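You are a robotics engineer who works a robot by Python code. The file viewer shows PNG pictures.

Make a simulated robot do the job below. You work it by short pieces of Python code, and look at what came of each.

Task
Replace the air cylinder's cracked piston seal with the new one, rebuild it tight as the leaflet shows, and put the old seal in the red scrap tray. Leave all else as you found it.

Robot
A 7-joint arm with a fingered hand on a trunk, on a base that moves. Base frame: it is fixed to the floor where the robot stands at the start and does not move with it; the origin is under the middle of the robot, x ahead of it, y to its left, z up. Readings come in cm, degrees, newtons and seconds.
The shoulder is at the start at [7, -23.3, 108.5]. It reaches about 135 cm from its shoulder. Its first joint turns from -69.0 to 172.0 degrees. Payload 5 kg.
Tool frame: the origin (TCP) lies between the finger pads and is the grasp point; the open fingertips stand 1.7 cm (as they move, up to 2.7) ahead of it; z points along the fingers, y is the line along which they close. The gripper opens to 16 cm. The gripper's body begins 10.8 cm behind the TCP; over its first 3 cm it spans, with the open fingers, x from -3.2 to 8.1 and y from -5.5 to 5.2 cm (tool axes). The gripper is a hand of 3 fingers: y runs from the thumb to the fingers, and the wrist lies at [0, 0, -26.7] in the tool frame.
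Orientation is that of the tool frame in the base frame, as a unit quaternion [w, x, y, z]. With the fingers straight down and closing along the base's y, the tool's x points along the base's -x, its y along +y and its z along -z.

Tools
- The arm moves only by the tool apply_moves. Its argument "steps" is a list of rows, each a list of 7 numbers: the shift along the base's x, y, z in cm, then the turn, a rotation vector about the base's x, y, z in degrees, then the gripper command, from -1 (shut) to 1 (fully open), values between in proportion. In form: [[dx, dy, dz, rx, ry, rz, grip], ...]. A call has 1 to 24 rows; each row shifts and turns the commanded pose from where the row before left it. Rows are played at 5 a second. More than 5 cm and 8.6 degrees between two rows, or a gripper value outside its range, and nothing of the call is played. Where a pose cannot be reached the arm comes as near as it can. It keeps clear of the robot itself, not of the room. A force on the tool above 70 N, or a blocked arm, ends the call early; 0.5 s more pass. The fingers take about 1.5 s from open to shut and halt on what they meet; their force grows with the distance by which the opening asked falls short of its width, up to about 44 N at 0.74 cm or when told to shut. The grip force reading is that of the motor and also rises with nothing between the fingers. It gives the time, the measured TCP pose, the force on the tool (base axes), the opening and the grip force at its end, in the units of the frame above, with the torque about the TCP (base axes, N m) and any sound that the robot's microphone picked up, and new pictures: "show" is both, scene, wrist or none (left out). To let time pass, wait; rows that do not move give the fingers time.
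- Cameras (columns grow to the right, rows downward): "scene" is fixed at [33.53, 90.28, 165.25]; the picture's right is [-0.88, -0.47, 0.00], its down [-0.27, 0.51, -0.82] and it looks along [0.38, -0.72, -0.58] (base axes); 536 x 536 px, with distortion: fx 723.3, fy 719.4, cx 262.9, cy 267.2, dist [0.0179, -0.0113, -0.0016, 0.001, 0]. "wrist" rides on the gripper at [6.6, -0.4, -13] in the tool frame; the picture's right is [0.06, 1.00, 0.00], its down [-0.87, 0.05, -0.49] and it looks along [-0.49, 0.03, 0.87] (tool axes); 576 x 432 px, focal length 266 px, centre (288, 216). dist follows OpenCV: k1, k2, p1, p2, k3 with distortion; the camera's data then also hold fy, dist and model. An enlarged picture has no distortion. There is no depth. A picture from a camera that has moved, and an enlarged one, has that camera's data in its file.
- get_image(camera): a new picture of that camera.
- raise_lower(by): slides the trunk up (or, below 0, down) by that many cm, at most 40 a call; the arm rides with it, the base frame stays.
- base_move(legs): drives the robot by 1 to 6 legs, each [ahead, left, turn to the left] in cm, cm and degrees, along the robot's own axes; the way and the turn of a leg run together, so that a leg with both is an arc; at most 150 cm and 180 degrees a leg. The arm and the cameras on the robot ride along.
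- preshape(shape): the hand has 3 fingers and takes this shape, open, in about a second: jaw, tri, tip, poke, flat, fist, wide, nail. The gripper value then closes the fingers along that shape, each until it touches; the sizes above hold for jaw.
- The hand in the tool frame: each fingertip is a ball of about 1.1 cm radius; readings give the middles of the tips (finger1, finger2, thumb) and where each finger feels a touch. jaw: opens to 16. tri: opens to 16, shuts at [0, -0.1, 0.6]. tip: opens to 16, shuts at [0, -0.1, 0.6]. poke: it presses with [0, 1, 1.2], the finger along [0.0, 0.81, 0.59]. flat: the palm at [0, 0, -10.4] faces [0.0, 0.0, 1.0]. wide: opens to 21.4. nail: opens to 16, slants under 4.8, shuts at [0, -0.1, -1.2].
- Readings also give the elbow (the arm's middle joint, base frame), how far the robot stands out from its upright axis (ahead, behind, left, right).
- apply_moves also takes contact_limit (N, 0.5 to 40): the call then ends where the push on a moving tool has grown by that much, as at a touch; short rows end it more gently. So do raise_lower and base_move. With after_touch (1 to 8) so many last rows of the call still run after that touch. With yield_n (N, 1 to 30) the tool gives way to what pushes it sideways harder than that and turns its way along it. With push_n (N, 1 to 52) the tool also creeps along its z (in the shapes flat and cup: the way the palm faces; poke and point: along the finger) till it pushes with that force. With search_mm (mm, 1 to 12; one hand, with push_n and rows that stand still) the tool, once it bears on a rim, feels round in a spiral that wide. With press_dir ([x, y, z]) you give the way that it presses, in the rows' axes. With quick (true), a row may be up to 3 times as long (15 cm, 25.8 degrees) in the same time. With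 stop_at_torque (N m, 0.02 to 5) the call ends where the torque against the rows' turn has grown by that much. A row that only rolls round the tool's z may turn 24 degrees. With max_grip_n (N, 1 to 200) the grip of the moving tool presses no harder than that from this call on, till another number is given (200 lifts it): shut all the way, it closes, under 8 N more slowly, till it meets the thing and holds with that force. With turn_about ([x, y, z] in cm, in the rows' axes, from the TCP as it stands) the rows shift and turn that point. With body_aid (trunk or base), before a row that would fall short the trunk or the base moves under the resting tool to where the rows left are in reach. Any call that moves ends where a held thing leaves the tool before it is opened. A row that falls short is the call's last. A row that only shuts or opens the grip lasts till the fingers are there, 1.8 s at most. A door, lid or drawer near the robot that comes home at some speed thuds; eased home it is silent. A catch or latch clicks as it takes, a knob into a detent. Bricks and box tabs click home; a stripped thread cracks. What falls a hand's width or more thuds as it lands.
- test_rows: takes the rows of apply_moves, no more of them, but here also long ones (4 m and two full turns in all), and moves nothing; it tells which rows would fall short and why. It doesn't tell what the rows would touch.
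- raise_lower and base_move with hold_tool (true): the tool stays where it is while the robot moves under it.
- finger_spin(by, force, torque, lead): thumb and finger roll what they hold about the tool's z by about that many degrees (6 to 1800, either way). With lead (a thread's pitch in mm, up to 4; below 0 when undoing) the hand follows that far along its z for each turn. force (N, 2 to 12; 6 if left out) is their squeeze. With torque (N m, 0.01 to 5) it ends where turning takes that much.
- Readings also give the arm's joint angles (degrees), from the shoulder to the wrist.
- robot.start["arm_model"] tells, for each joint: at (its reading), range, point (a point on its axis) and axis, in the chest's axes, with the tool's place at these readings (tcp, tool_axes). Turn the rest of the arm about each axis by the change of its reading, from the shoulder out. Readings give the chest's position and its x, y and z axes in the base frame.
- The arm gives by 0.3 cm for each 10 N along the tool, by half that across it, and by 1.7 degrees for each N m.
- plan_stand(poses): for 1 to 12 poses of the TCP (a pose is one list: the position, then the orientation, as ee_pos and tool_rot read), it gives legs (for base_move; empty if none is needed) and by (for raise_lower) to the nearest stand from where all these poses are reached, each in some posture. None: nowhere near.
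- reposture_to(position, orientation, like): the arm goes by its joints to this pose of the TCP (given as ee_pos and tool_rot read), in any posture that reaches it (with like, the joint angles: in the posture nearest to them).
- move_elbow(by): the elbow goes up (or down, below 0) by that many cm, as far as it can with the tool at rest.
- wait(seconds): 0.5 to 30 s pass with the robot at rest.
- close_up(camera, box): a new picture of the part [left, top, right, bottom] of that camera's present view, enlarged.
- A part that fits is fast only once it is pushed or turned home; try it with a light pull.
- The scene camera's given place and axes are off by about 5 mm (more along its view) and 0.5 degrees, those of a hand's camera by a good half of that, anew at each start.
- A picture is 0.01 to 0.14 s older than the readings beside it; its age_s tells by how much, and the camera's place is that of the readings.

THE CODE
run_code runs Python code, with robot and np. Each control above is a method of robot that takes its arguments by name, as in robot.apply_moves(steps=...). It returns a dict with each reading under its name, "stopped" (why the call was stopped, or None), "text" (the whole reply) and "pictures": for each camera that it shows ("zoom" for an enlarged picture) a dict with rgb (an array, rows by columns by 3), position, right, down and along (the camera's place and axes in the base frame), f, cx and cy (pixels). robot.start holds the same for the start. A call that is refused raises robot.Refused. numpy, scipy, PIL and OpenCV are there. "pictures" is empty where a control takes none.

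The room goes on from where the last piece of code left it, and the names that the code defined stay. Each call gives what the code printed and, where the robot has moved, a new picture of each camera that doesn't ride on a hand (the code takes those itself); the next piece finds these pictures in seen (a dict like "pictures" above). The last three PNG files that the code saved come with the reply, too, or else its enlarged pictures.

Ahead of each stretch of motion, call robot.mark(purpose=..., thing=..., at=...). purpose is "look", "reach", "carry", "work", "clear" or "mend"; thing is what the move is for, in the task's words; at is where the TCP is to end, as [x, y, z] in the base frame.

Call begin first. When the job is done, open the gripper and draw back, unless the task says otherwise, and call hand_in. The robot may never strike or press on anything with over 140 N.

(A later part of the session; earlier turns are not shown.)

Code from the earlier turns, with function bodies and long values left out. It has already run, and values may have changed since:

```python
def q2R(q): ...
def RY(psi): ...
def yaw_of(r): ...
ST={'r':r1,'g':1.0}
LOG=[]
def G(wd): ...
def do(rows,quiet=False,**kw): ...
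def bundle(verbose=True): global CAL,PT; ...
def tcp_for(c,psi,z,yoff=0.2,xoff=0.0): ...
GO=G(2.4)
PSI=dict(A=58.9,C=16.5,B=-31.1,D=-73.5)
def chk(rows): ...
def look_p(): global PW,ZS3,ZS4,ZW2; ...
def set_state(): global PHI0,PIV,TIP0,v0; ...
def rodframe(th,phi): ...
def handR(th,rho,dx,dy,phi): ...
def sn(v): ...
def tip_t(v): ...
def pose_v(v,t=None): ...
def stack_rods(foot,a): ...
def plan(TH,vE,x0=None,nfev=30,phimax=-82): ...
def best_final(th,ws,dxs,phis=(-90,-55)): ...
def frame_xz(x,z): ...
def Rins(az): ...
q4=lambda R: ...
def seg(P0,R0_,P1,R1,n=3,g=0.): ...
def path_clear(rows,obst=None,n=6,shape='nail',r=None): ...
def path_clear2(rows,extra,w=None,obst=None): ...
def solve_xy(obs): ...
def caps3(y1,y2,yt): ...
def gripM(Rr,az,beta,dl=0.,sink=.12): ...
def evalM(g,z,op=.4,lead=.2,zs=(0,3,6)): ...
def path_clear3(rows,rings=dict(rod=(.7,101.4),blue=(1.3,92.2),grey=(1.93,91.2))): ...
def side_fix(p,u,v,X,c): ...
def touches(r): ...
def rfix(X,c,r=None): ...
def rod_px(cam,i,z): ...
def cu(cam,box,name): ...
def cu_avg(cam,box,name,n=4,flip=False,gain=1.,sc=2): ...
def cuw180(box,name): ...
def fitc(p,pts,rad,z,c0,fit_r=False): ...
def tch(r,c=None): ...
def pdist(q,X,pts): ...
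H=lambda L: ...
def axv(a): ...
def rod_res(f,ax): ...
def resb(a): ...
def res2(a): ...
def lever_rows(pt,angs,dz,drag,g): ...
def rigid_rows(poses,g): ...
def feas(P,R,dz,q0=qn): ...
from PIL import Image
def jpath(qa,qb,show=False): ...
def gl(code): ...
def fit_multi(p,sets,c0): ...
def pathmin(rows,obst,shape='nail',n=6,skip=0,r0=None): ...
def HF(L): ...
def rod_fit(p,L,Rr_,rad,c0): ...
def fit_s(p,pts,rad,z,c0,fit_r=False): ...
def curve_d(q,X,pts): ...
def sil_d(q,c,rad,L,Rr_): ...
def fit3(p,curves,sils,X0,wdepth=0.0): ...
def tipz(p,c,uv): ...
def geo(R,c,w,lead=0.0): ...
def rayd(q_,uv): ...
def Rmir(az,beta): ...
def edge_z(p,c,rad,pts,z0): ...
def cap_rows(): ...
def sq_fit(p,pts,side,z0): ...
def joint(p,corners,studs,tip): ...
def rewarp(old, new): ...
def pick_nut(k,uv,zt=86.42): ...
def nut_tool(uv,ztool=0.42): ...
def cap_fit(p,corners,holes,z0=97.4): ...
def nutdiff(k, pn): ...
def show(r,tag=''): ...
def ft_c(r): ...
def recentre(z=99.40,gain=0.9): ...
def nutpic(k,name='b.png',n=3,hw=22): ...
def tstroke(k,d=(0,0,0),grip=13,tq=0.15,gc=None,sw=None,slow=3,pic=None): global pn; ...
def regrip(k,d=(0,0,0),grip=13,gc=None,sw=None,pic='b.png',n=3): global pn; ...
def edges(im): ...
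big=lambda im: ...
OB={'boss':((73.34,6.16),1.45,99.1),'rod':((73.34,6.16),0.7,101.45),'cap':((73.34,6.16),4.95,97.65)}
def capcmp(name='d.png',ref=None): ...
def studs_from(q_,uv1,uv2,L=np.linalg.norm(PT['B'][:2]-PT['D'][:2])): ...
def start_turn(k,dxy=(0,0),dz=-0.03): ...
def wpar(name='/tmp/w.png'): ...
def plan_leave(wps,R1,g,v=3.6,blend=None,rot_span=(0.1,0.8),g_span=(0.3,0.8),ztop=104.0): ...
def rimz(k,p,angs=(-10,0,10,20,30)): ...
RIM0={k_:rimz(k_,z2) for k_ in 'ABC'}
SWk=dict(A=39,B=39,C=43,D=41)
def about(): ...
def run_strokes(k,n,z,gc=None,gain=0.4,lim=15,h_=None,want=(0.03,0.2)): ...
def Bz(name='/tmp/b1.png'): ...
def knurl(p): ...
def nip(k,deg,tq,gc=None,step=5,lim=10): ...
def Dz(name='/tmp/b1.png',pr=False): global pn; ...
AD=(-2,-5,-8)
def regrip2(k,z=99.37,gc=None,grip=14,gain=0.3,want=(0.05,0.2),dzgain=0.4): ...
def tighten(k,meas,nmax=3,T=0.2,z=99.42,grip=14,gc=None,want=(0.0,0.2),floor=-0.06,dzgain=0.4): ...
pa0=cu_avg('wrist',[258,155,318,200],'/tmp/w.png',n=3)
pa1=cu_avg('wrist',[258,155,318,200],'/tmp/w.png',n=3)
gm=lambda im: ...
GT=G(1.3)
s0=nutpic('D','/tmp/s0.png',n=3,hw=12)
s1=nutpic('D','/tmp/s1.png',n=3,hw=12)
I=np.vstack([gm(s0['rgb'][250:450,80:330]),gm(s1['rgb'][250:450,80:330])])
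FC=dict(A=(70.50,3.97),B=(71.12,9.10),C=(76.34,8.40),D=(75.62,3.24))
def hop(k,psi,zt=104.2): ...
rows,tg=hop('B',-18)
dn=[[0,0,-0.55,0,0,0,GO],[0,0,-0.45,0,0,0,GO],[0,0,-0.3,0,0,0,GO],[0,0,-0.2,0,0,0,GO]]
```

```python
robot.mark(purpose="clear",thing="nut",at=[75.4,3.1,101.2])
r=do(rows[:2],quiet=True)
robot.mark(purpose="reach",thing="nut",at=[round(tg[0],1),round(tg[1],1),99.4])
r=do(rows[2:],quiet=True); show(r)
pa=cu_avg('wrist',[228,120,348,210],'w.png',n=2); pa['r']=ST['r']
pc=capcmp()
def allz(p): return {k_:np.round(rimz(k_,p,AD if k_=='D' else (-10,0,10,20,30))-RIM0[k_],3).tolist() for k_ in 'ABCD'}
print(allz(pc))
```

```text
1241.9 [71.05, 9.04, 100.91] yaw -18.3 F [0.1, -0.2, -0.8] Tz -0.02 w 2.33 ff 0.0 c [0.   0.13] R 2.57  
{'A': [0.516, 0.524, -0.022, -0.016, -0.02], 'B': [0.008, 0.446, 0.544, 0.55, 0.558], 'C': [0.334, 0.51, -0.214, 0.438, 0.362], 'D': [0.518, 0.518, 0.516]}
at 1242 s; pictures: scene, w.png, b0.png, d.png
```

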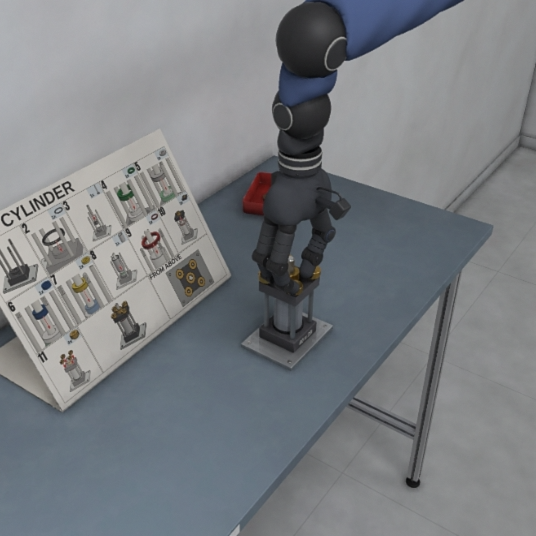

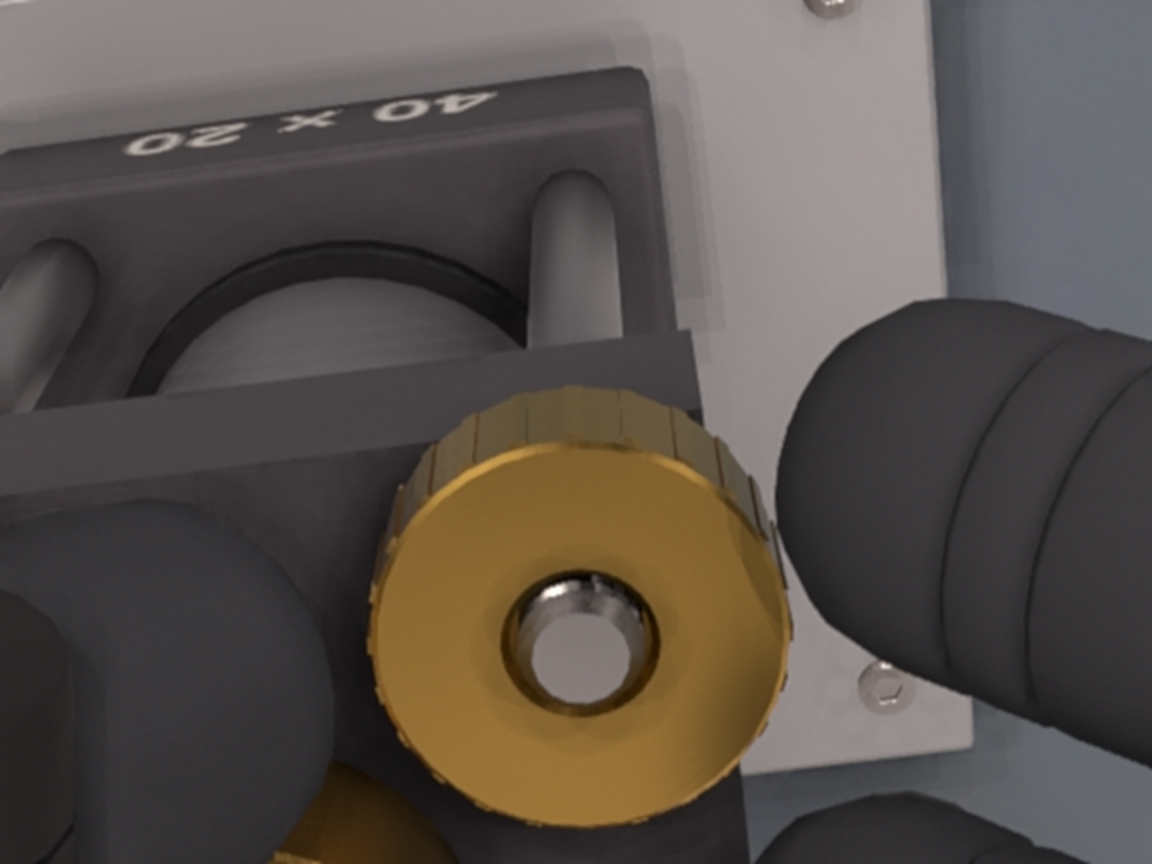

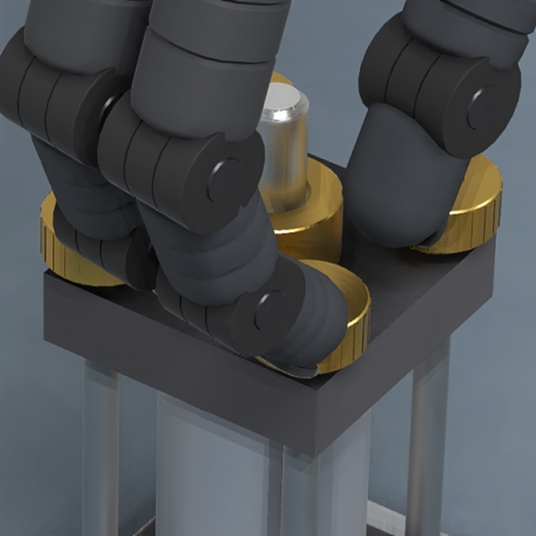

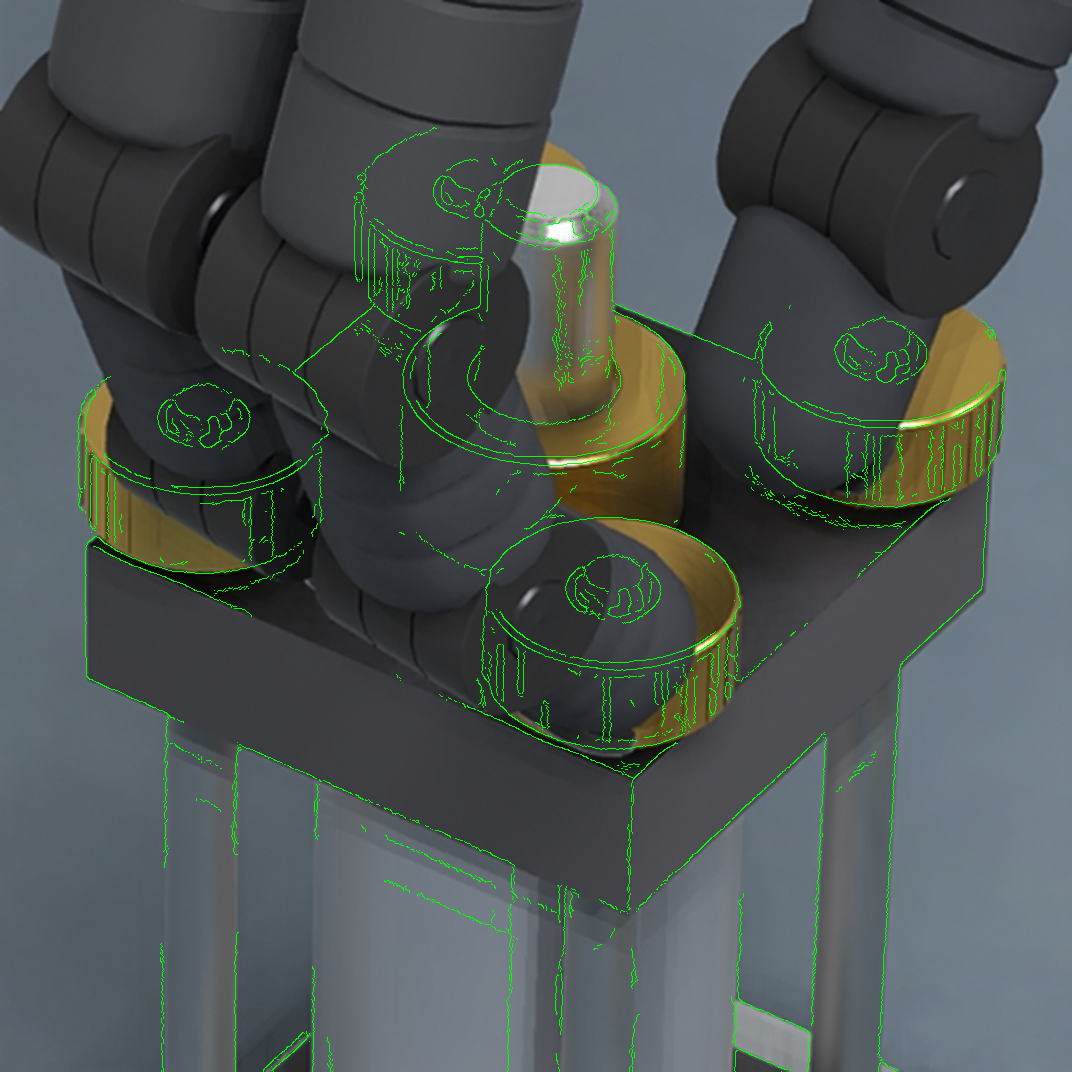

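```python
def settle(k,dtool=(0,0),grip=22):
    d=q2R(ST['r']['tool_rot']).apply([dtool[0],dtool[1],0])
    rows=[[d[0],d[1],-0.55,0,0,0,GO]]+dn[1:]
    r=do(rows,quiet=True,contact_limit=5); show(r,'down')
    if r['stopped']: return r
    robot.mark(purpose="work",thing="nut",at=[round(x,1) for x in r['ee_pos']])
    r=do([[0,0,0,0,0,0,GT]],quiet=True,max_grip_n=grip); show(r,'grip'); return r
def phase(p):
    return gm(p['rgb'][80:260])
def wstrip(): return phase(cu_avg('wrist',[258,155,318,200],'/tmp/w.png',n=2))
def final_nip(k,T=0.2,deg=10,nmax=3):
    Ws=[wstrip()]; end=PSI[k]-SWk[k]/2
    for i in range(nmax):
        left=(yaw_of(ST['r'])-end+180)%360-180
        if left<4: break
        r=nip(k,min(deg,left),max(0.06,T+0.02-max(0,ST['r']['torque'][2])),gc=GT,step=3.4,lim=15); Ws.append(wstrip())
        if r['stopped'] or r['finger_force']<6 or (r['torque'][2]>0.14 and LOG[-2]['torque'][2]>0.13): break
    I=np.vstack(Ws); Image.fromarray(I).resize((I.shape[1]*3//2,I.shape[0]*3//2),Image.LANCZOS).save('c.png')
r=settle('B',(0.03,-0.04))
if not r['stopped']:
    final_nip('B')
    pn=nutpic('B','b.png',hw=30); print(np.round(rimz('B',pn)-RIM0['B'],3))
```

```text
down 1243.2 [71.06, 9.01, 99.54] yaw -18.3 F [0.0, 0.1, 0.0] Tz -0.02 w 2.33 ff 0.0 c [0.   0.13] R 2.57  
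grip 1244.2 [71.02, 8.98, 99.36] yaw -18.3 F [-1.6, -2.7, -0.9] Tz 0.0 w 1.81 ff 22.1 c [-0.01  0.19] R 2.08  
turn 1245.2 [71.0, 8.98, 99.42] yaw -27.9 F [-2.4, 1.0, 0.5] Tz 0.16 w 1.75 ff 22.3 c [-0.15  0.21] R 2.10  
turn 1246.2 [70.96, 9.03, 99.44] yaw -37.8 F [-2.2, 1.0, -0.5] Tz 0.12 w 1.71 ff 22.3 c [-0.14  0.21] R 2.11  
turn 1247.2 [70.87, 9.06, 99.42] yaw -47.8 F [-2.6, 0.1, 0.4] Tz 0.15 w 1.7 ff 22.1 c [-0.14  0.21] R 2.11  
[-0.226 -0.08   0.354 -0.02  -0.02 ]
at 1247 s; pictures: scene, w.png, c.png, b.png
```

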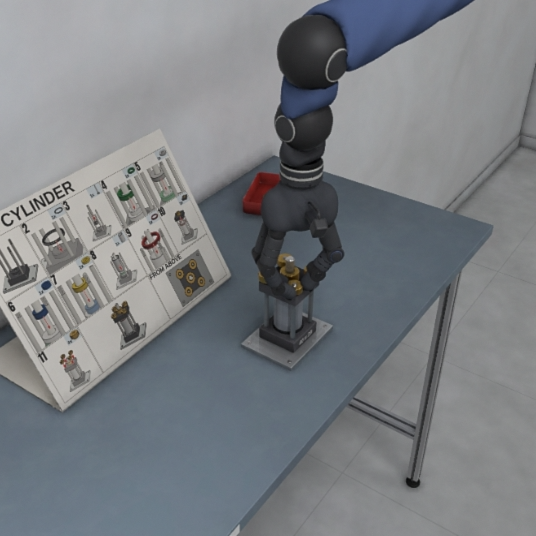

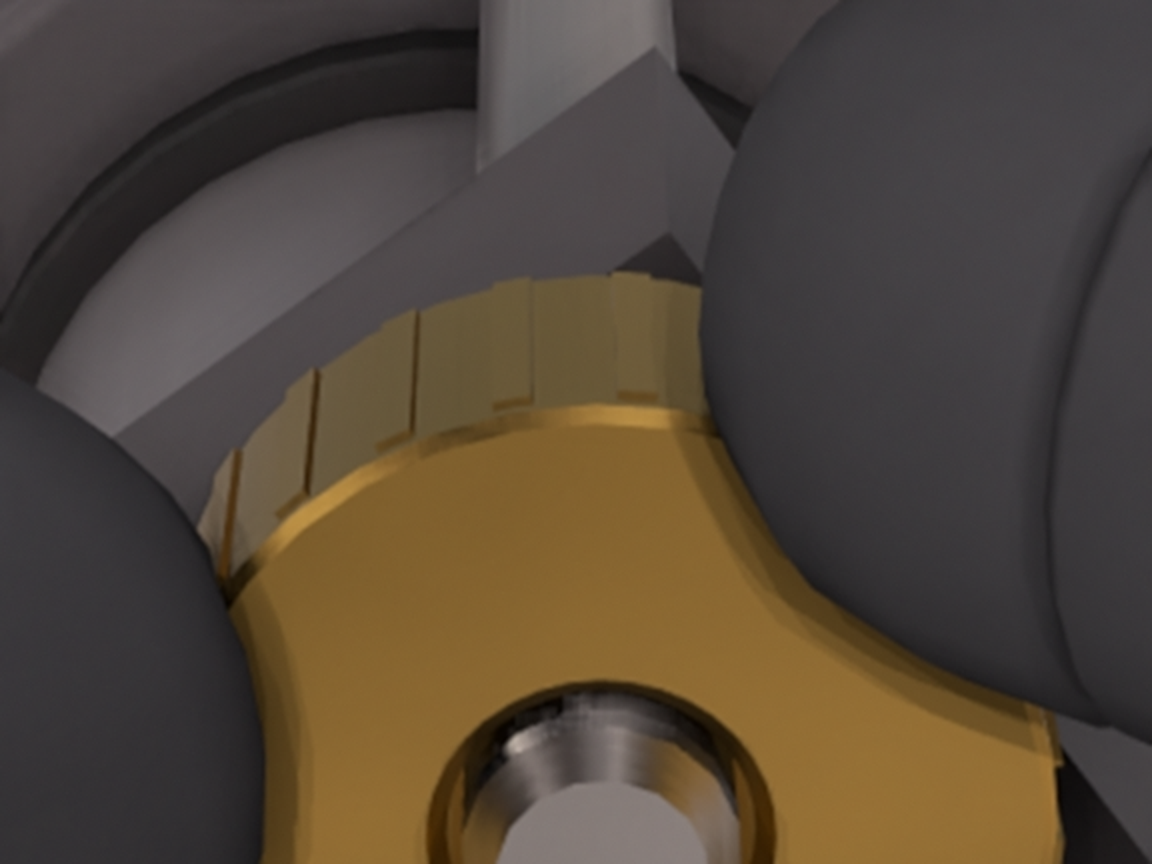

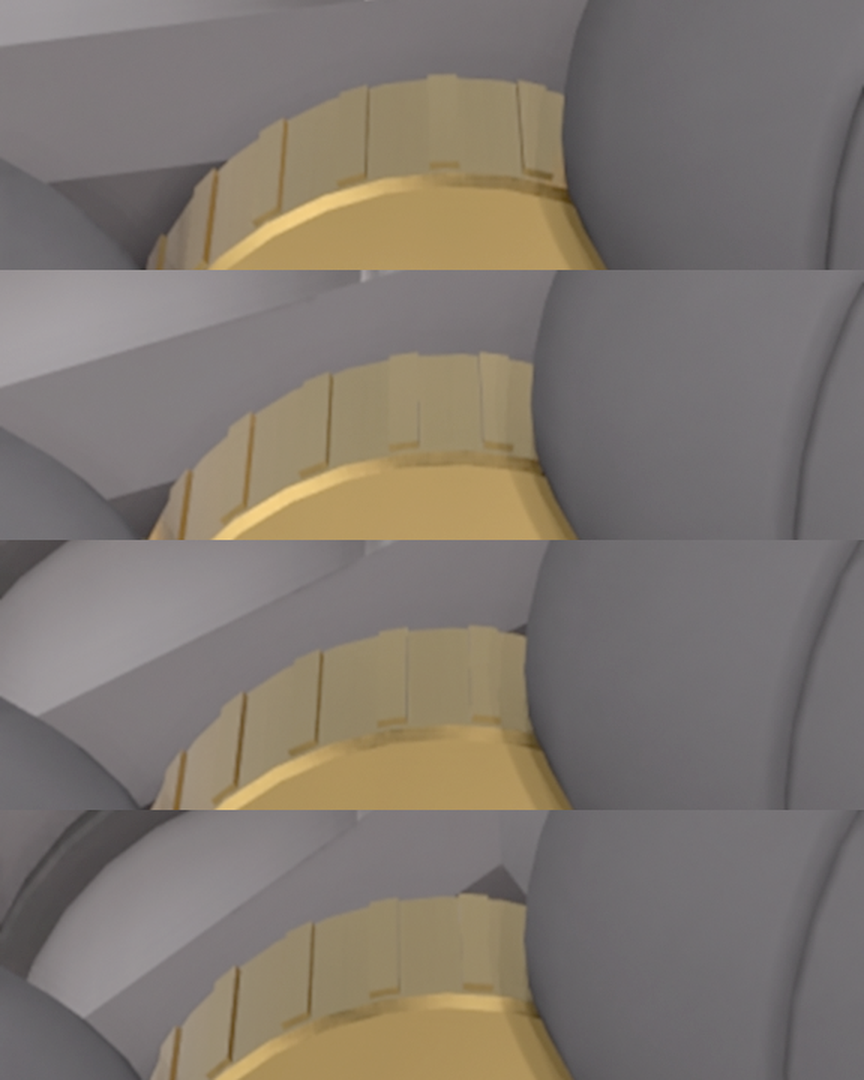

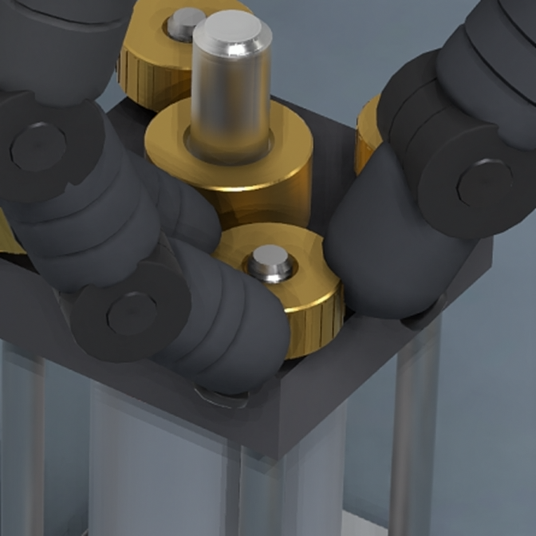

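```python
r=regrip2('B',z=99.40,grip=24,gc=GT,want=(0.02,0.22),gain=0.5)
if not r['stopped']:
    final_nip('B',nmax=4)
    pn=nutpic('B','b.png',hw=30); print(np.round(rimz('B',pn)-RIM0['B'],3), np.round(rimz('D',pn,AD)-RIM0['D'],3))
```

```text
grip 1248.7 [71.13, 8.82, 99.33] yaw -10.1 F [-0.6, -1.5, 1.1] Tz 0.04 w 1.94 ff 23.0 c [0.02 0.23] R 2.10  
turn 1250.1 [70.94, 8.75, 99.29] yaw -19.3 F [-0.8, 1.2, 0.0] Tz 0.18 w 1.82 ff 24.2 c [-0.22  0.21] R 2.05 stopped in row 3: the torque grew by the amou 
[0.522 0.538 0.502 0.378 0.558] [-0.174 -0.176 -0.182]
at 1250 s; pictures: scene, w.png, c.png, b.png
```

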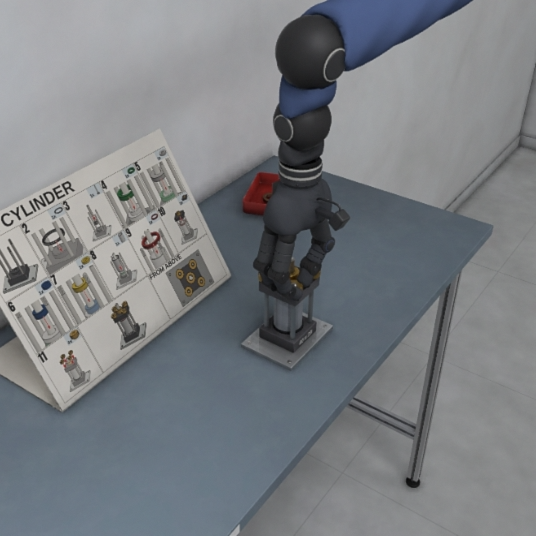

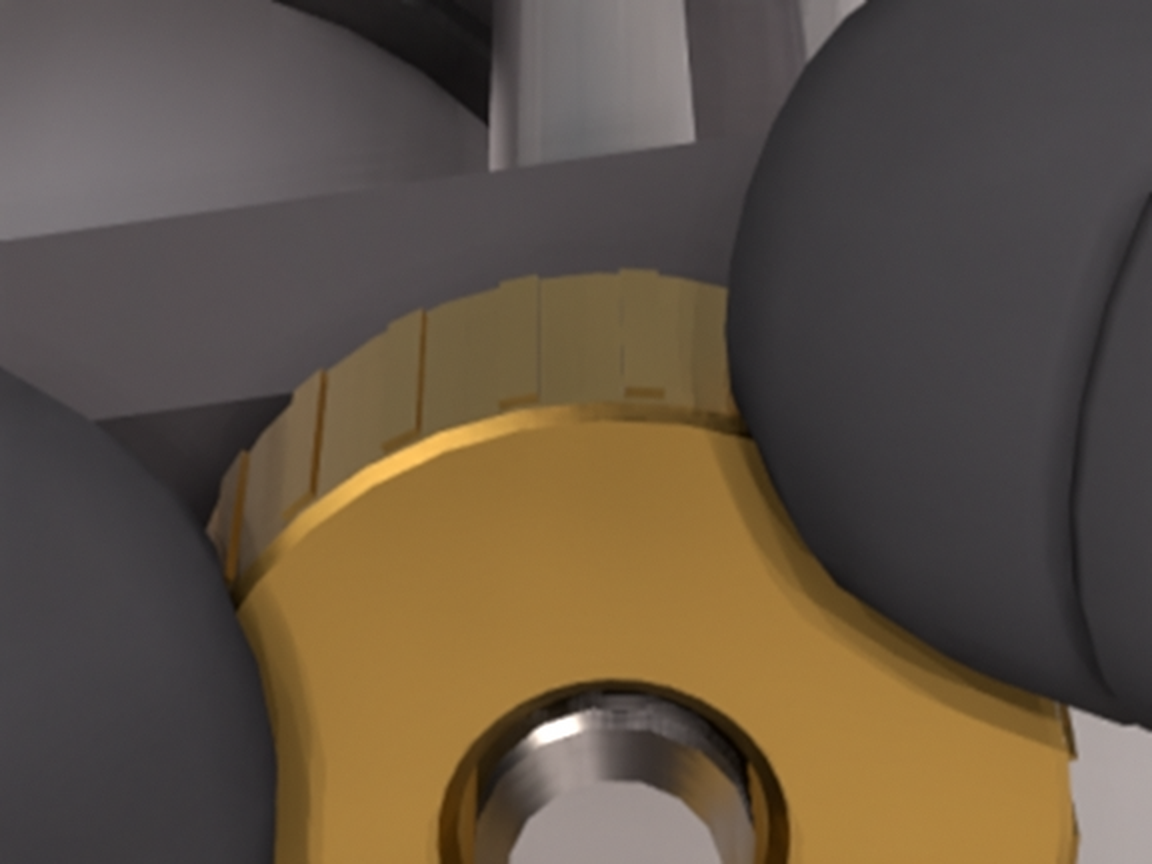

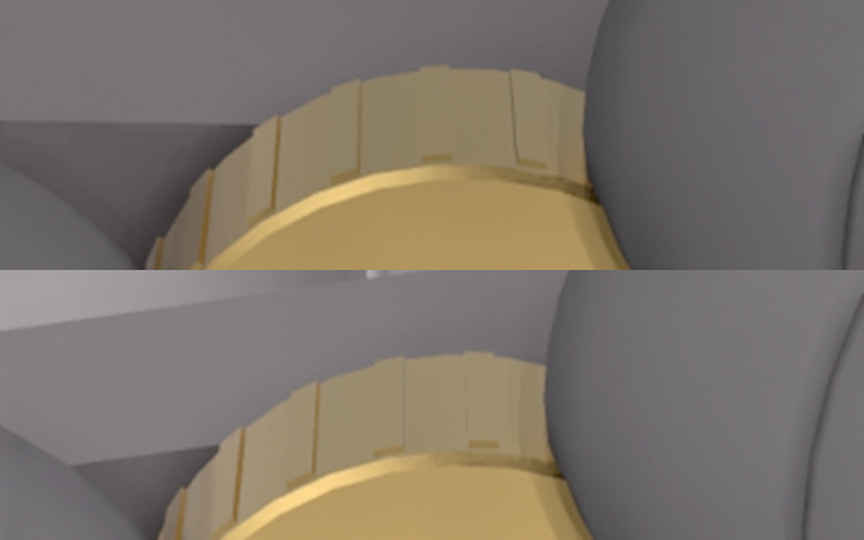

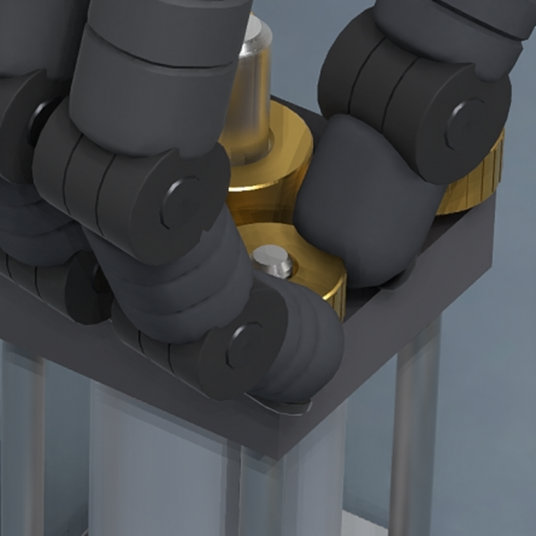

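```python
PSI['C']=18.0; SWk['C']=39; PSI['A']=60.7; SWk['A']=39
rows,tg=hop('C',36.5,zt=103.0)
print(len(rows),chk(rows+dn)); print(pathmin(rows,OB,shape='tip',skip=3)); print(pathmin(rows+dn,OB,shape='tip',skip=len(rows)))
rows,tg=hop('C',36.5,zt=104.0)
print(len(rows),chk(rows+dn)); print(pathmin(rows,OB,shape='tip',skip=3))
```

```text
15 True
rod=-0.06@7(tn) nutC=0.85@14(f1n) nutB=1.00@3(f2n) nutA=1.00@3(tn) boss=1.14@14(f1d) studC=1.42@14(f1d)
nutC=0.16@18(f1d) cap=0.21@18(f1n) nutB=0.41@18(f1d) boss=0.65@18(f1d) C=1.08@17(f1d) studC=1.13@17(f1d)
15 True
rod=0.83@7(tn) nutC=0.85@14(f1n) nutB=1.03@3(f2n) nutA=1.04@3(tn) boss=1.14@14(f1d) studC=1.42@14(f1d)
at 1250 s; pictures: scene
```

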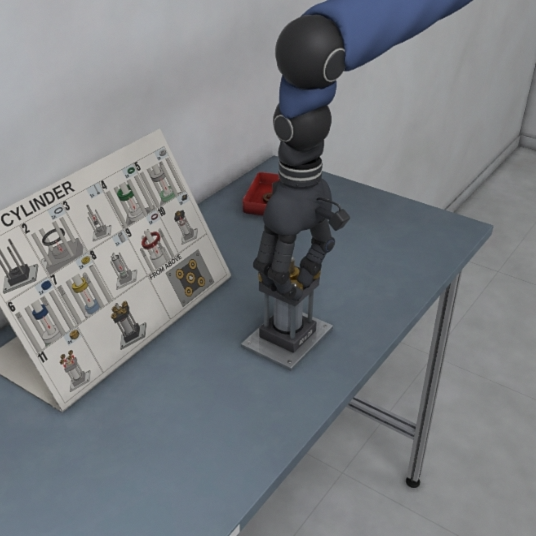

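```python
rows,tg=hop('C',36.5,zt=104.3)
robot.mark(purpose="clear",thing="nut",at=[71.0,8.8,101.1])
r=do(rows[:2],quiet=True)
robot.mark(purpose="reach",thing="nut",at=[round(tg[0],1),round(tg[1],1),99.4])
r=do(rows[2:],quiet=True); show(r)
pa=cu_avg('wrist',[228,120,348,210],'w.png',n=2); pa['r']=ST['r']
pc=capcmp(); print(allz(pc))
```

```text
1254.5 [76.48, 8.23, 101.07] yaw 36.1 F [0.5, 0.6, -1.3] Tz 0.01 w 2.37 ff 0.0 c [0.02 0.14] R 2.51  
{'A': [-0.018, -0.016, -0.018, -0.016, -0.02], 'B': [-0.022, -0.016, -0.018, -0.022, -0.02], 'C': [-0.226, -0.218, -0.012, -0.094, 0.376], 'D': [0.518, 0.518, 0.516]}
at 1255 s; pictures: scene, w.png, b0.png, d.png
```

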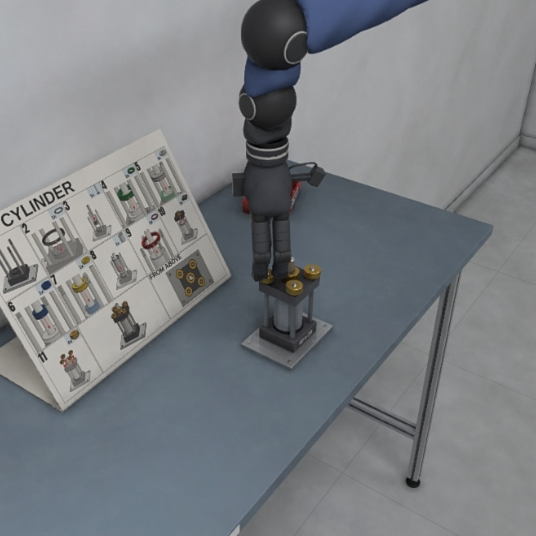

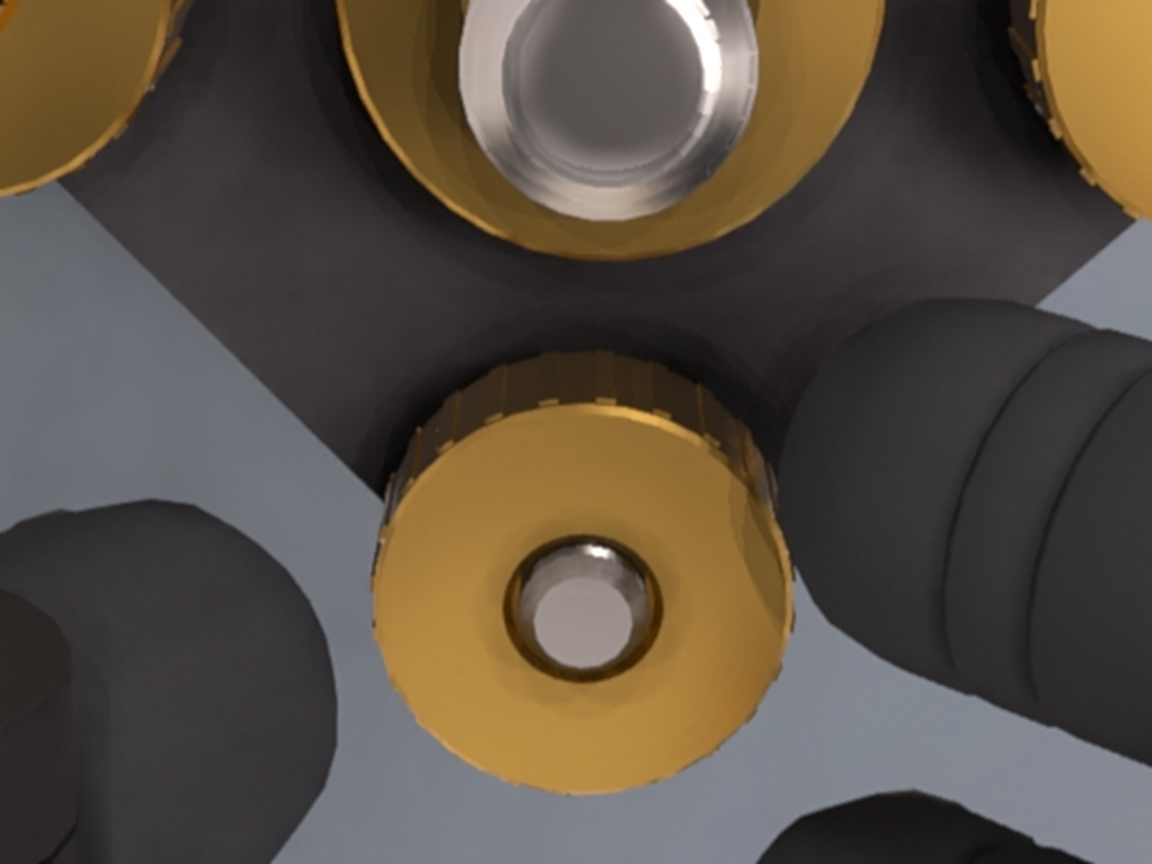

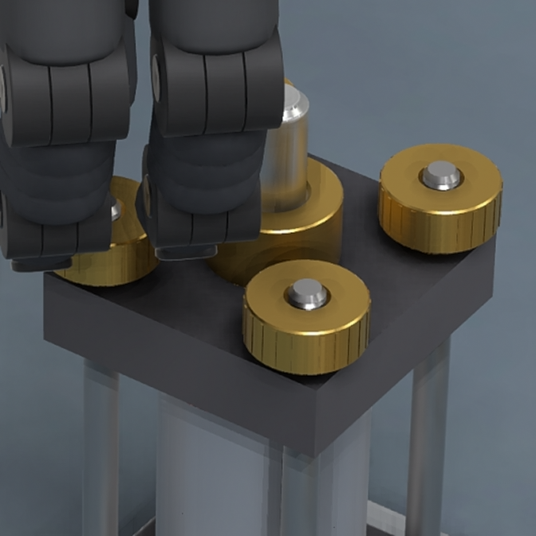

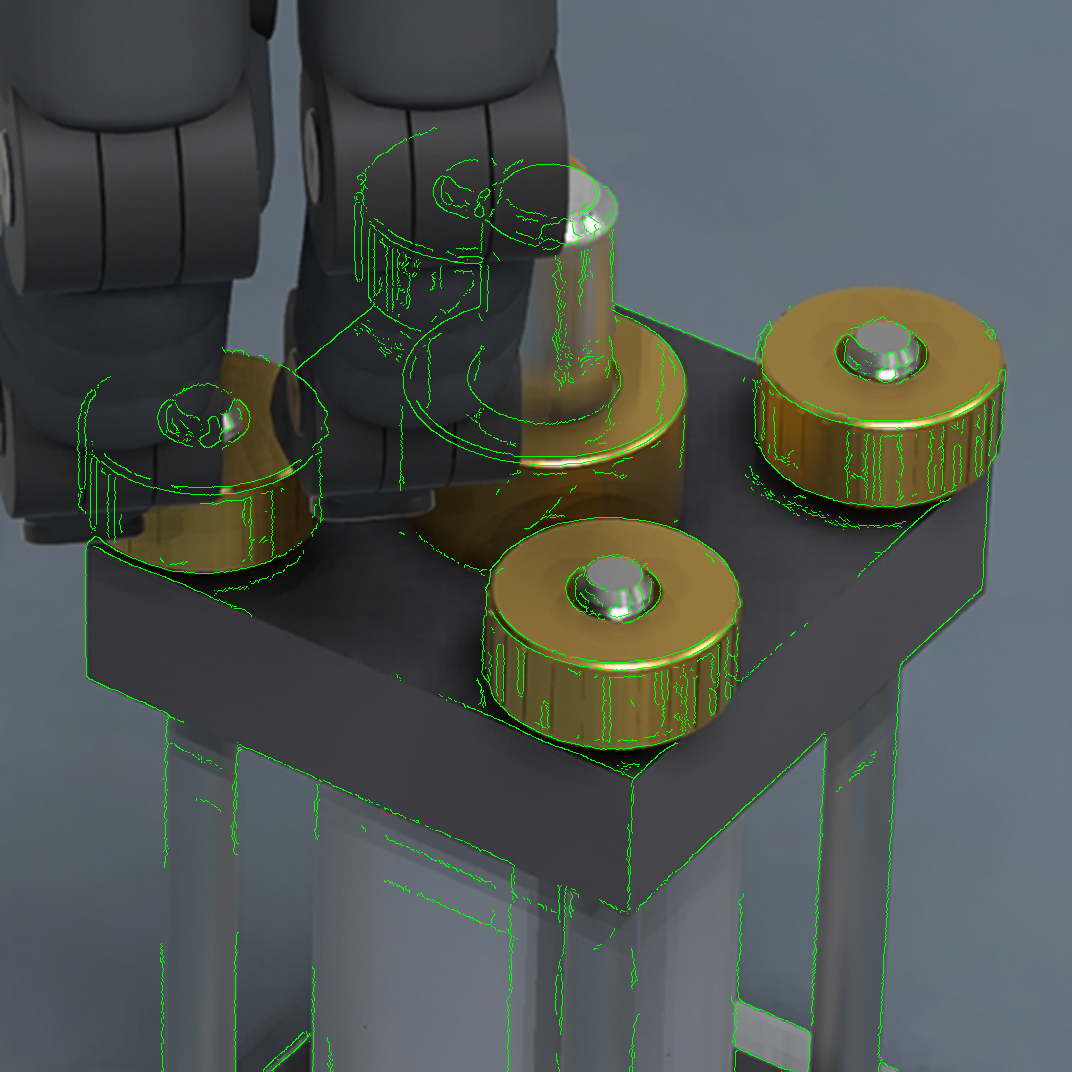

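```python
dn=[[0,0,-0.55,0,0,0,GO],[0,0,-0.5,0,0,0,GO],[0,0,-0.32,0,0,0,GO],[0,0,-0.2,0,0,0,GO]]
r=settle('C',(0.19,-0.03),grip=23)
if not r['stopped']:
    final_nip('C',nmax=4)
    pc=capcmp(); print(allz(pc))
```

```text
down 1255.8 [76.43, 8.26, 99.31] yaw 36.1 F [-0.5, 0.5, 0.1] Tz 0.0 w 2.37 ff 0.0 c [0.02 0.14] R 2.51  
grip 1257.7 [76.46, 8.23, 99.27] yaw 36.1 F [0.1, -2.6, 0.4] Tz 0.02 w 1.76 ff 23.4 c [-0.04  0.23] R 2.15  
turn 1258.7 [76.41, 8.21, 99.26] yaw 26.2 F [-1.2, -3.1, 0.7] Tz 0.03 w 1.76 ff 23.5 c [-0.12  0.31] R 2.03  
turn 1259.6 [76.26, 8.04, 99.24] yaw 16.6 F [-1.9, -4.1, -0.4] Tz 0.01 w 1.77 ff 23.3 c [-0.12  0.31] R 2.03  
turn 1260.6 [76.26, 8.1, 99.32] yaw 6.3 F [-1.5, -4.6, -0.5] Tz 0.06 w 1.76 ff 22.8 c [-0.12  0.31] R 2.03  
turn 1261.4 [76.21, 8.1, 99.32] yaw -1.5 F [-2.1, -5.0, -0.9] Tz 0.03 w 1.76 ff 22.9 c [-0.12  0.31] R 2.03  
{'A': [-0.018, -0.016, -0.018, -0.016, -0.02], 'B': [-0.028, -0.018, -0.02, -0.022, -0.022], 'C': [0.144, 0.312, 0.534, 0.092, 0.336], 'D': [-0.024, -0.024, -0.026]}
at 1261 s; pictures: scene, c.png, b0.png, d.png
```

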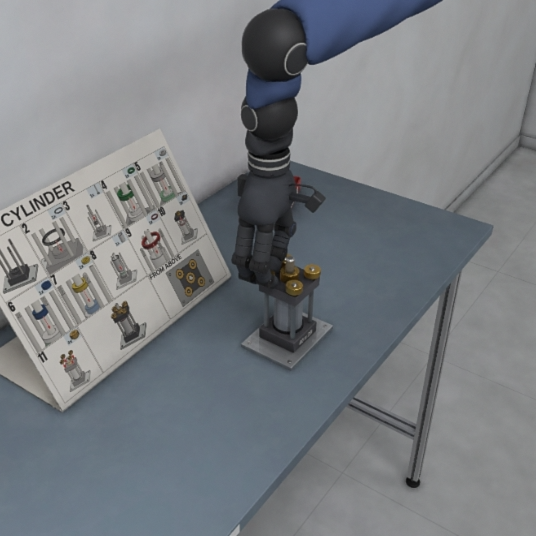

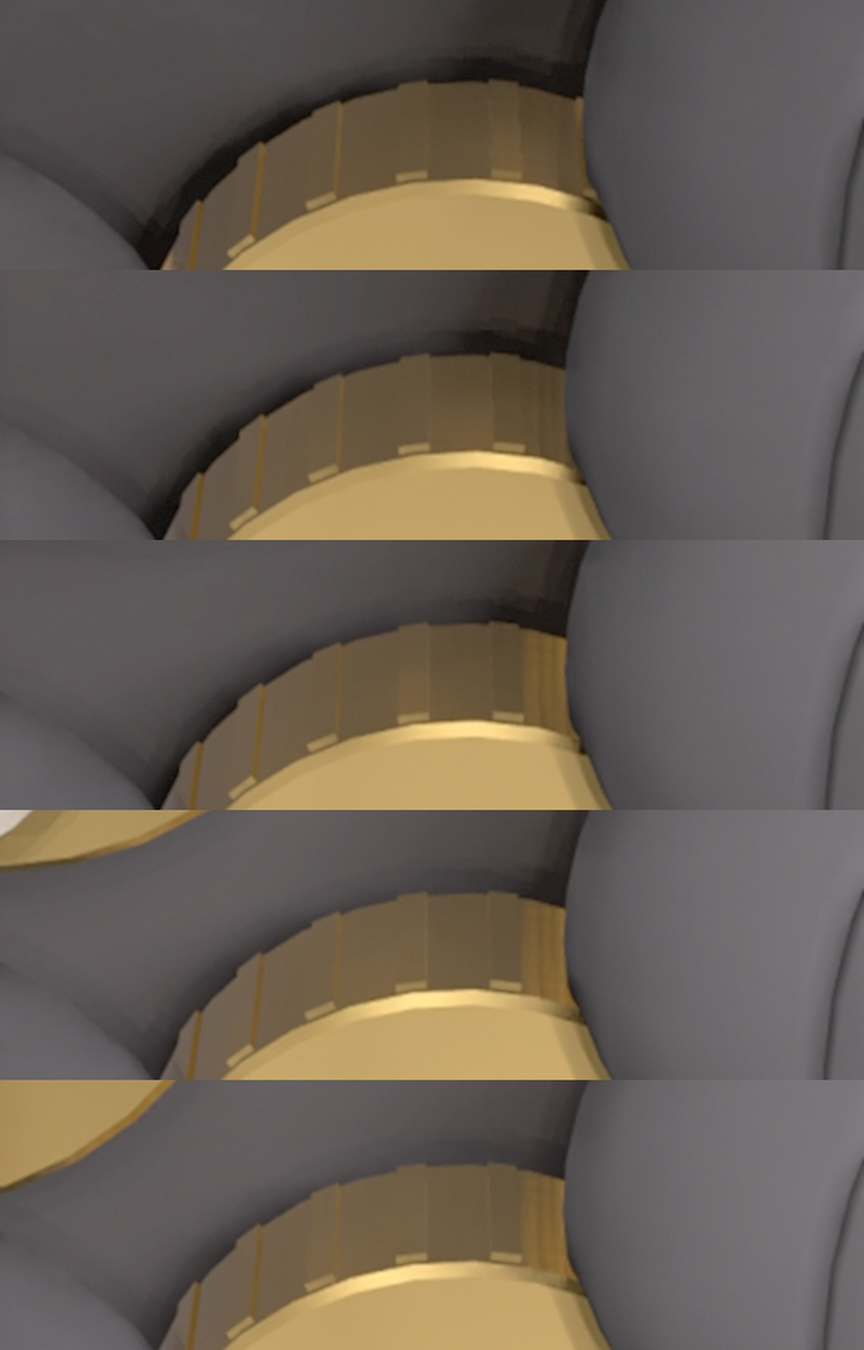

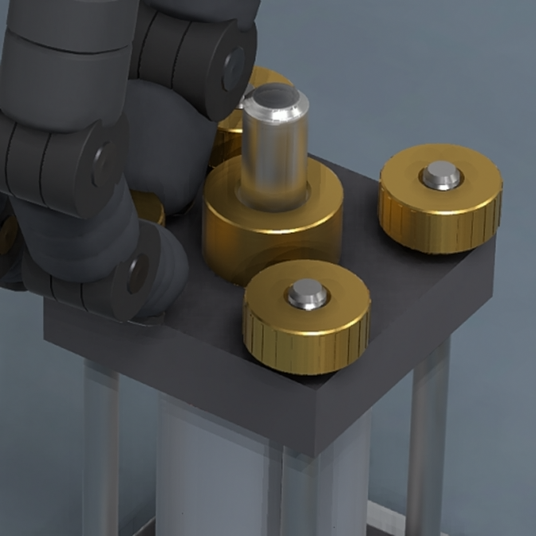

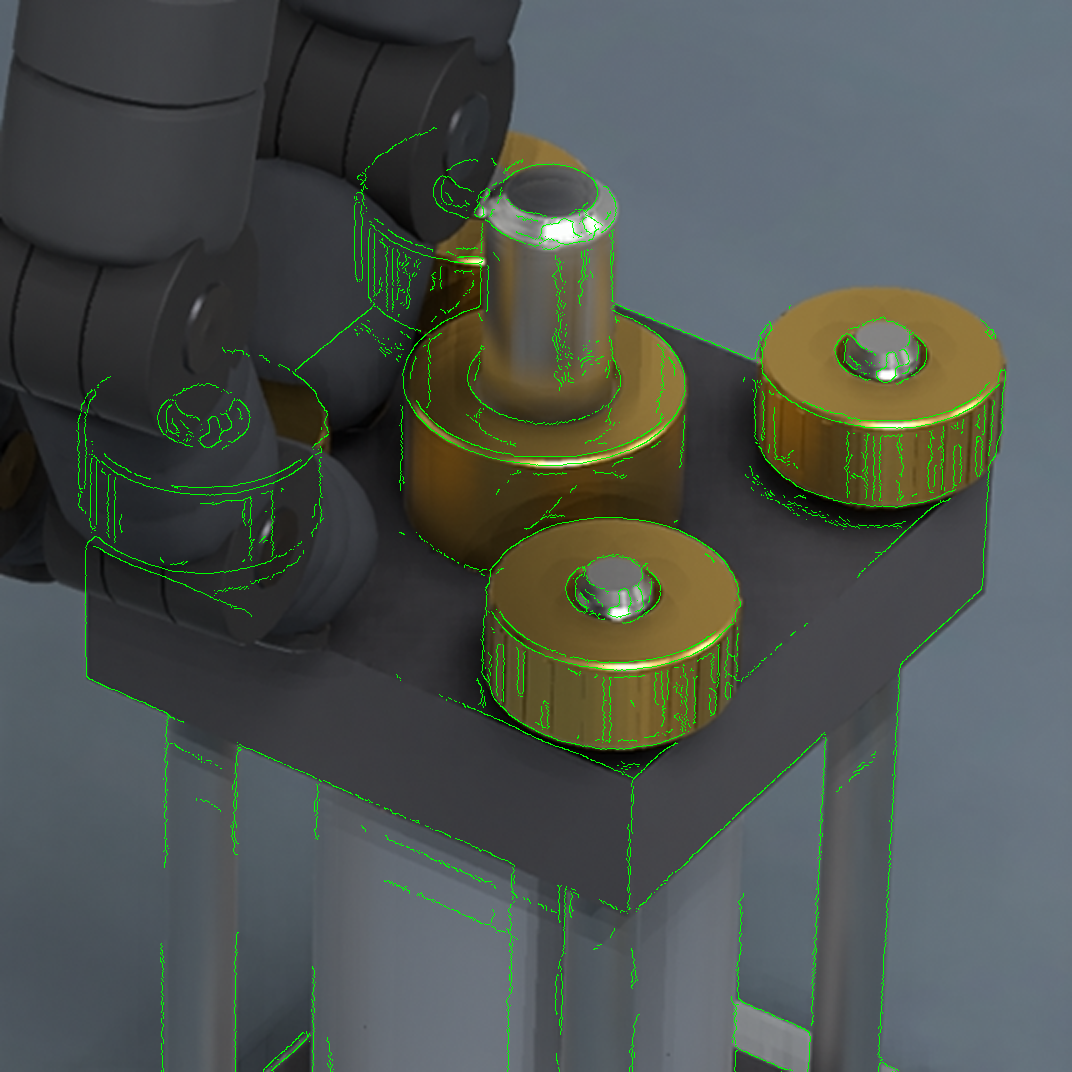

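```python
for s_ in range(3):
    r=regrip2('C',z=99.40,grip=24,gc=GT,want=(0.02,0.22),gain=0.5,dzgain=0.5)
    if r['stopped']: break
    final_nip('C',deg=13,nmax=3)
    r=ST['r']
    if r['stopped'] or r['finger_force']<6 or r['torque'][2]>0.14: break
pc=capcmp(); print(allz(pc))
```

```text
grip 1263.3 [76.51, 8.27, 99.48] yaw 37.2 F [-0.2, -1.7, 0.4] Tz -0.01 w 1.8 ff 20.3 c [0.07 0.2 ] R 2.16  
turn 1264.6 [76.3, 8.31, 99.62] yaw 24.7 F [-4.3, -2.0, 1.6] Tz 0.19 w 1.67 ff 22.2 c [-0.14  0.27] R 2.09  
turn 1265.7 [76.41, 8.13, 99.68] yaw 11.8 F [0.4, -3.7, 3.9] Tz 0.21 w 1.68 ff 22.3 c [0.08 0.22] R 2.03  
{'A': [-0.018, -0.016, -0.018, -0.016, -0.02], 'B': [-0.026, -0.016, -0.018, -0.022, -0.02], 'C': [-0.062, -0.12, 0.398, -0.206, -0.206], 'D': [-0.024, -0.024, -0.024]}
at 1266 s; pictures: scene, c.png, b0.png, d.png
```

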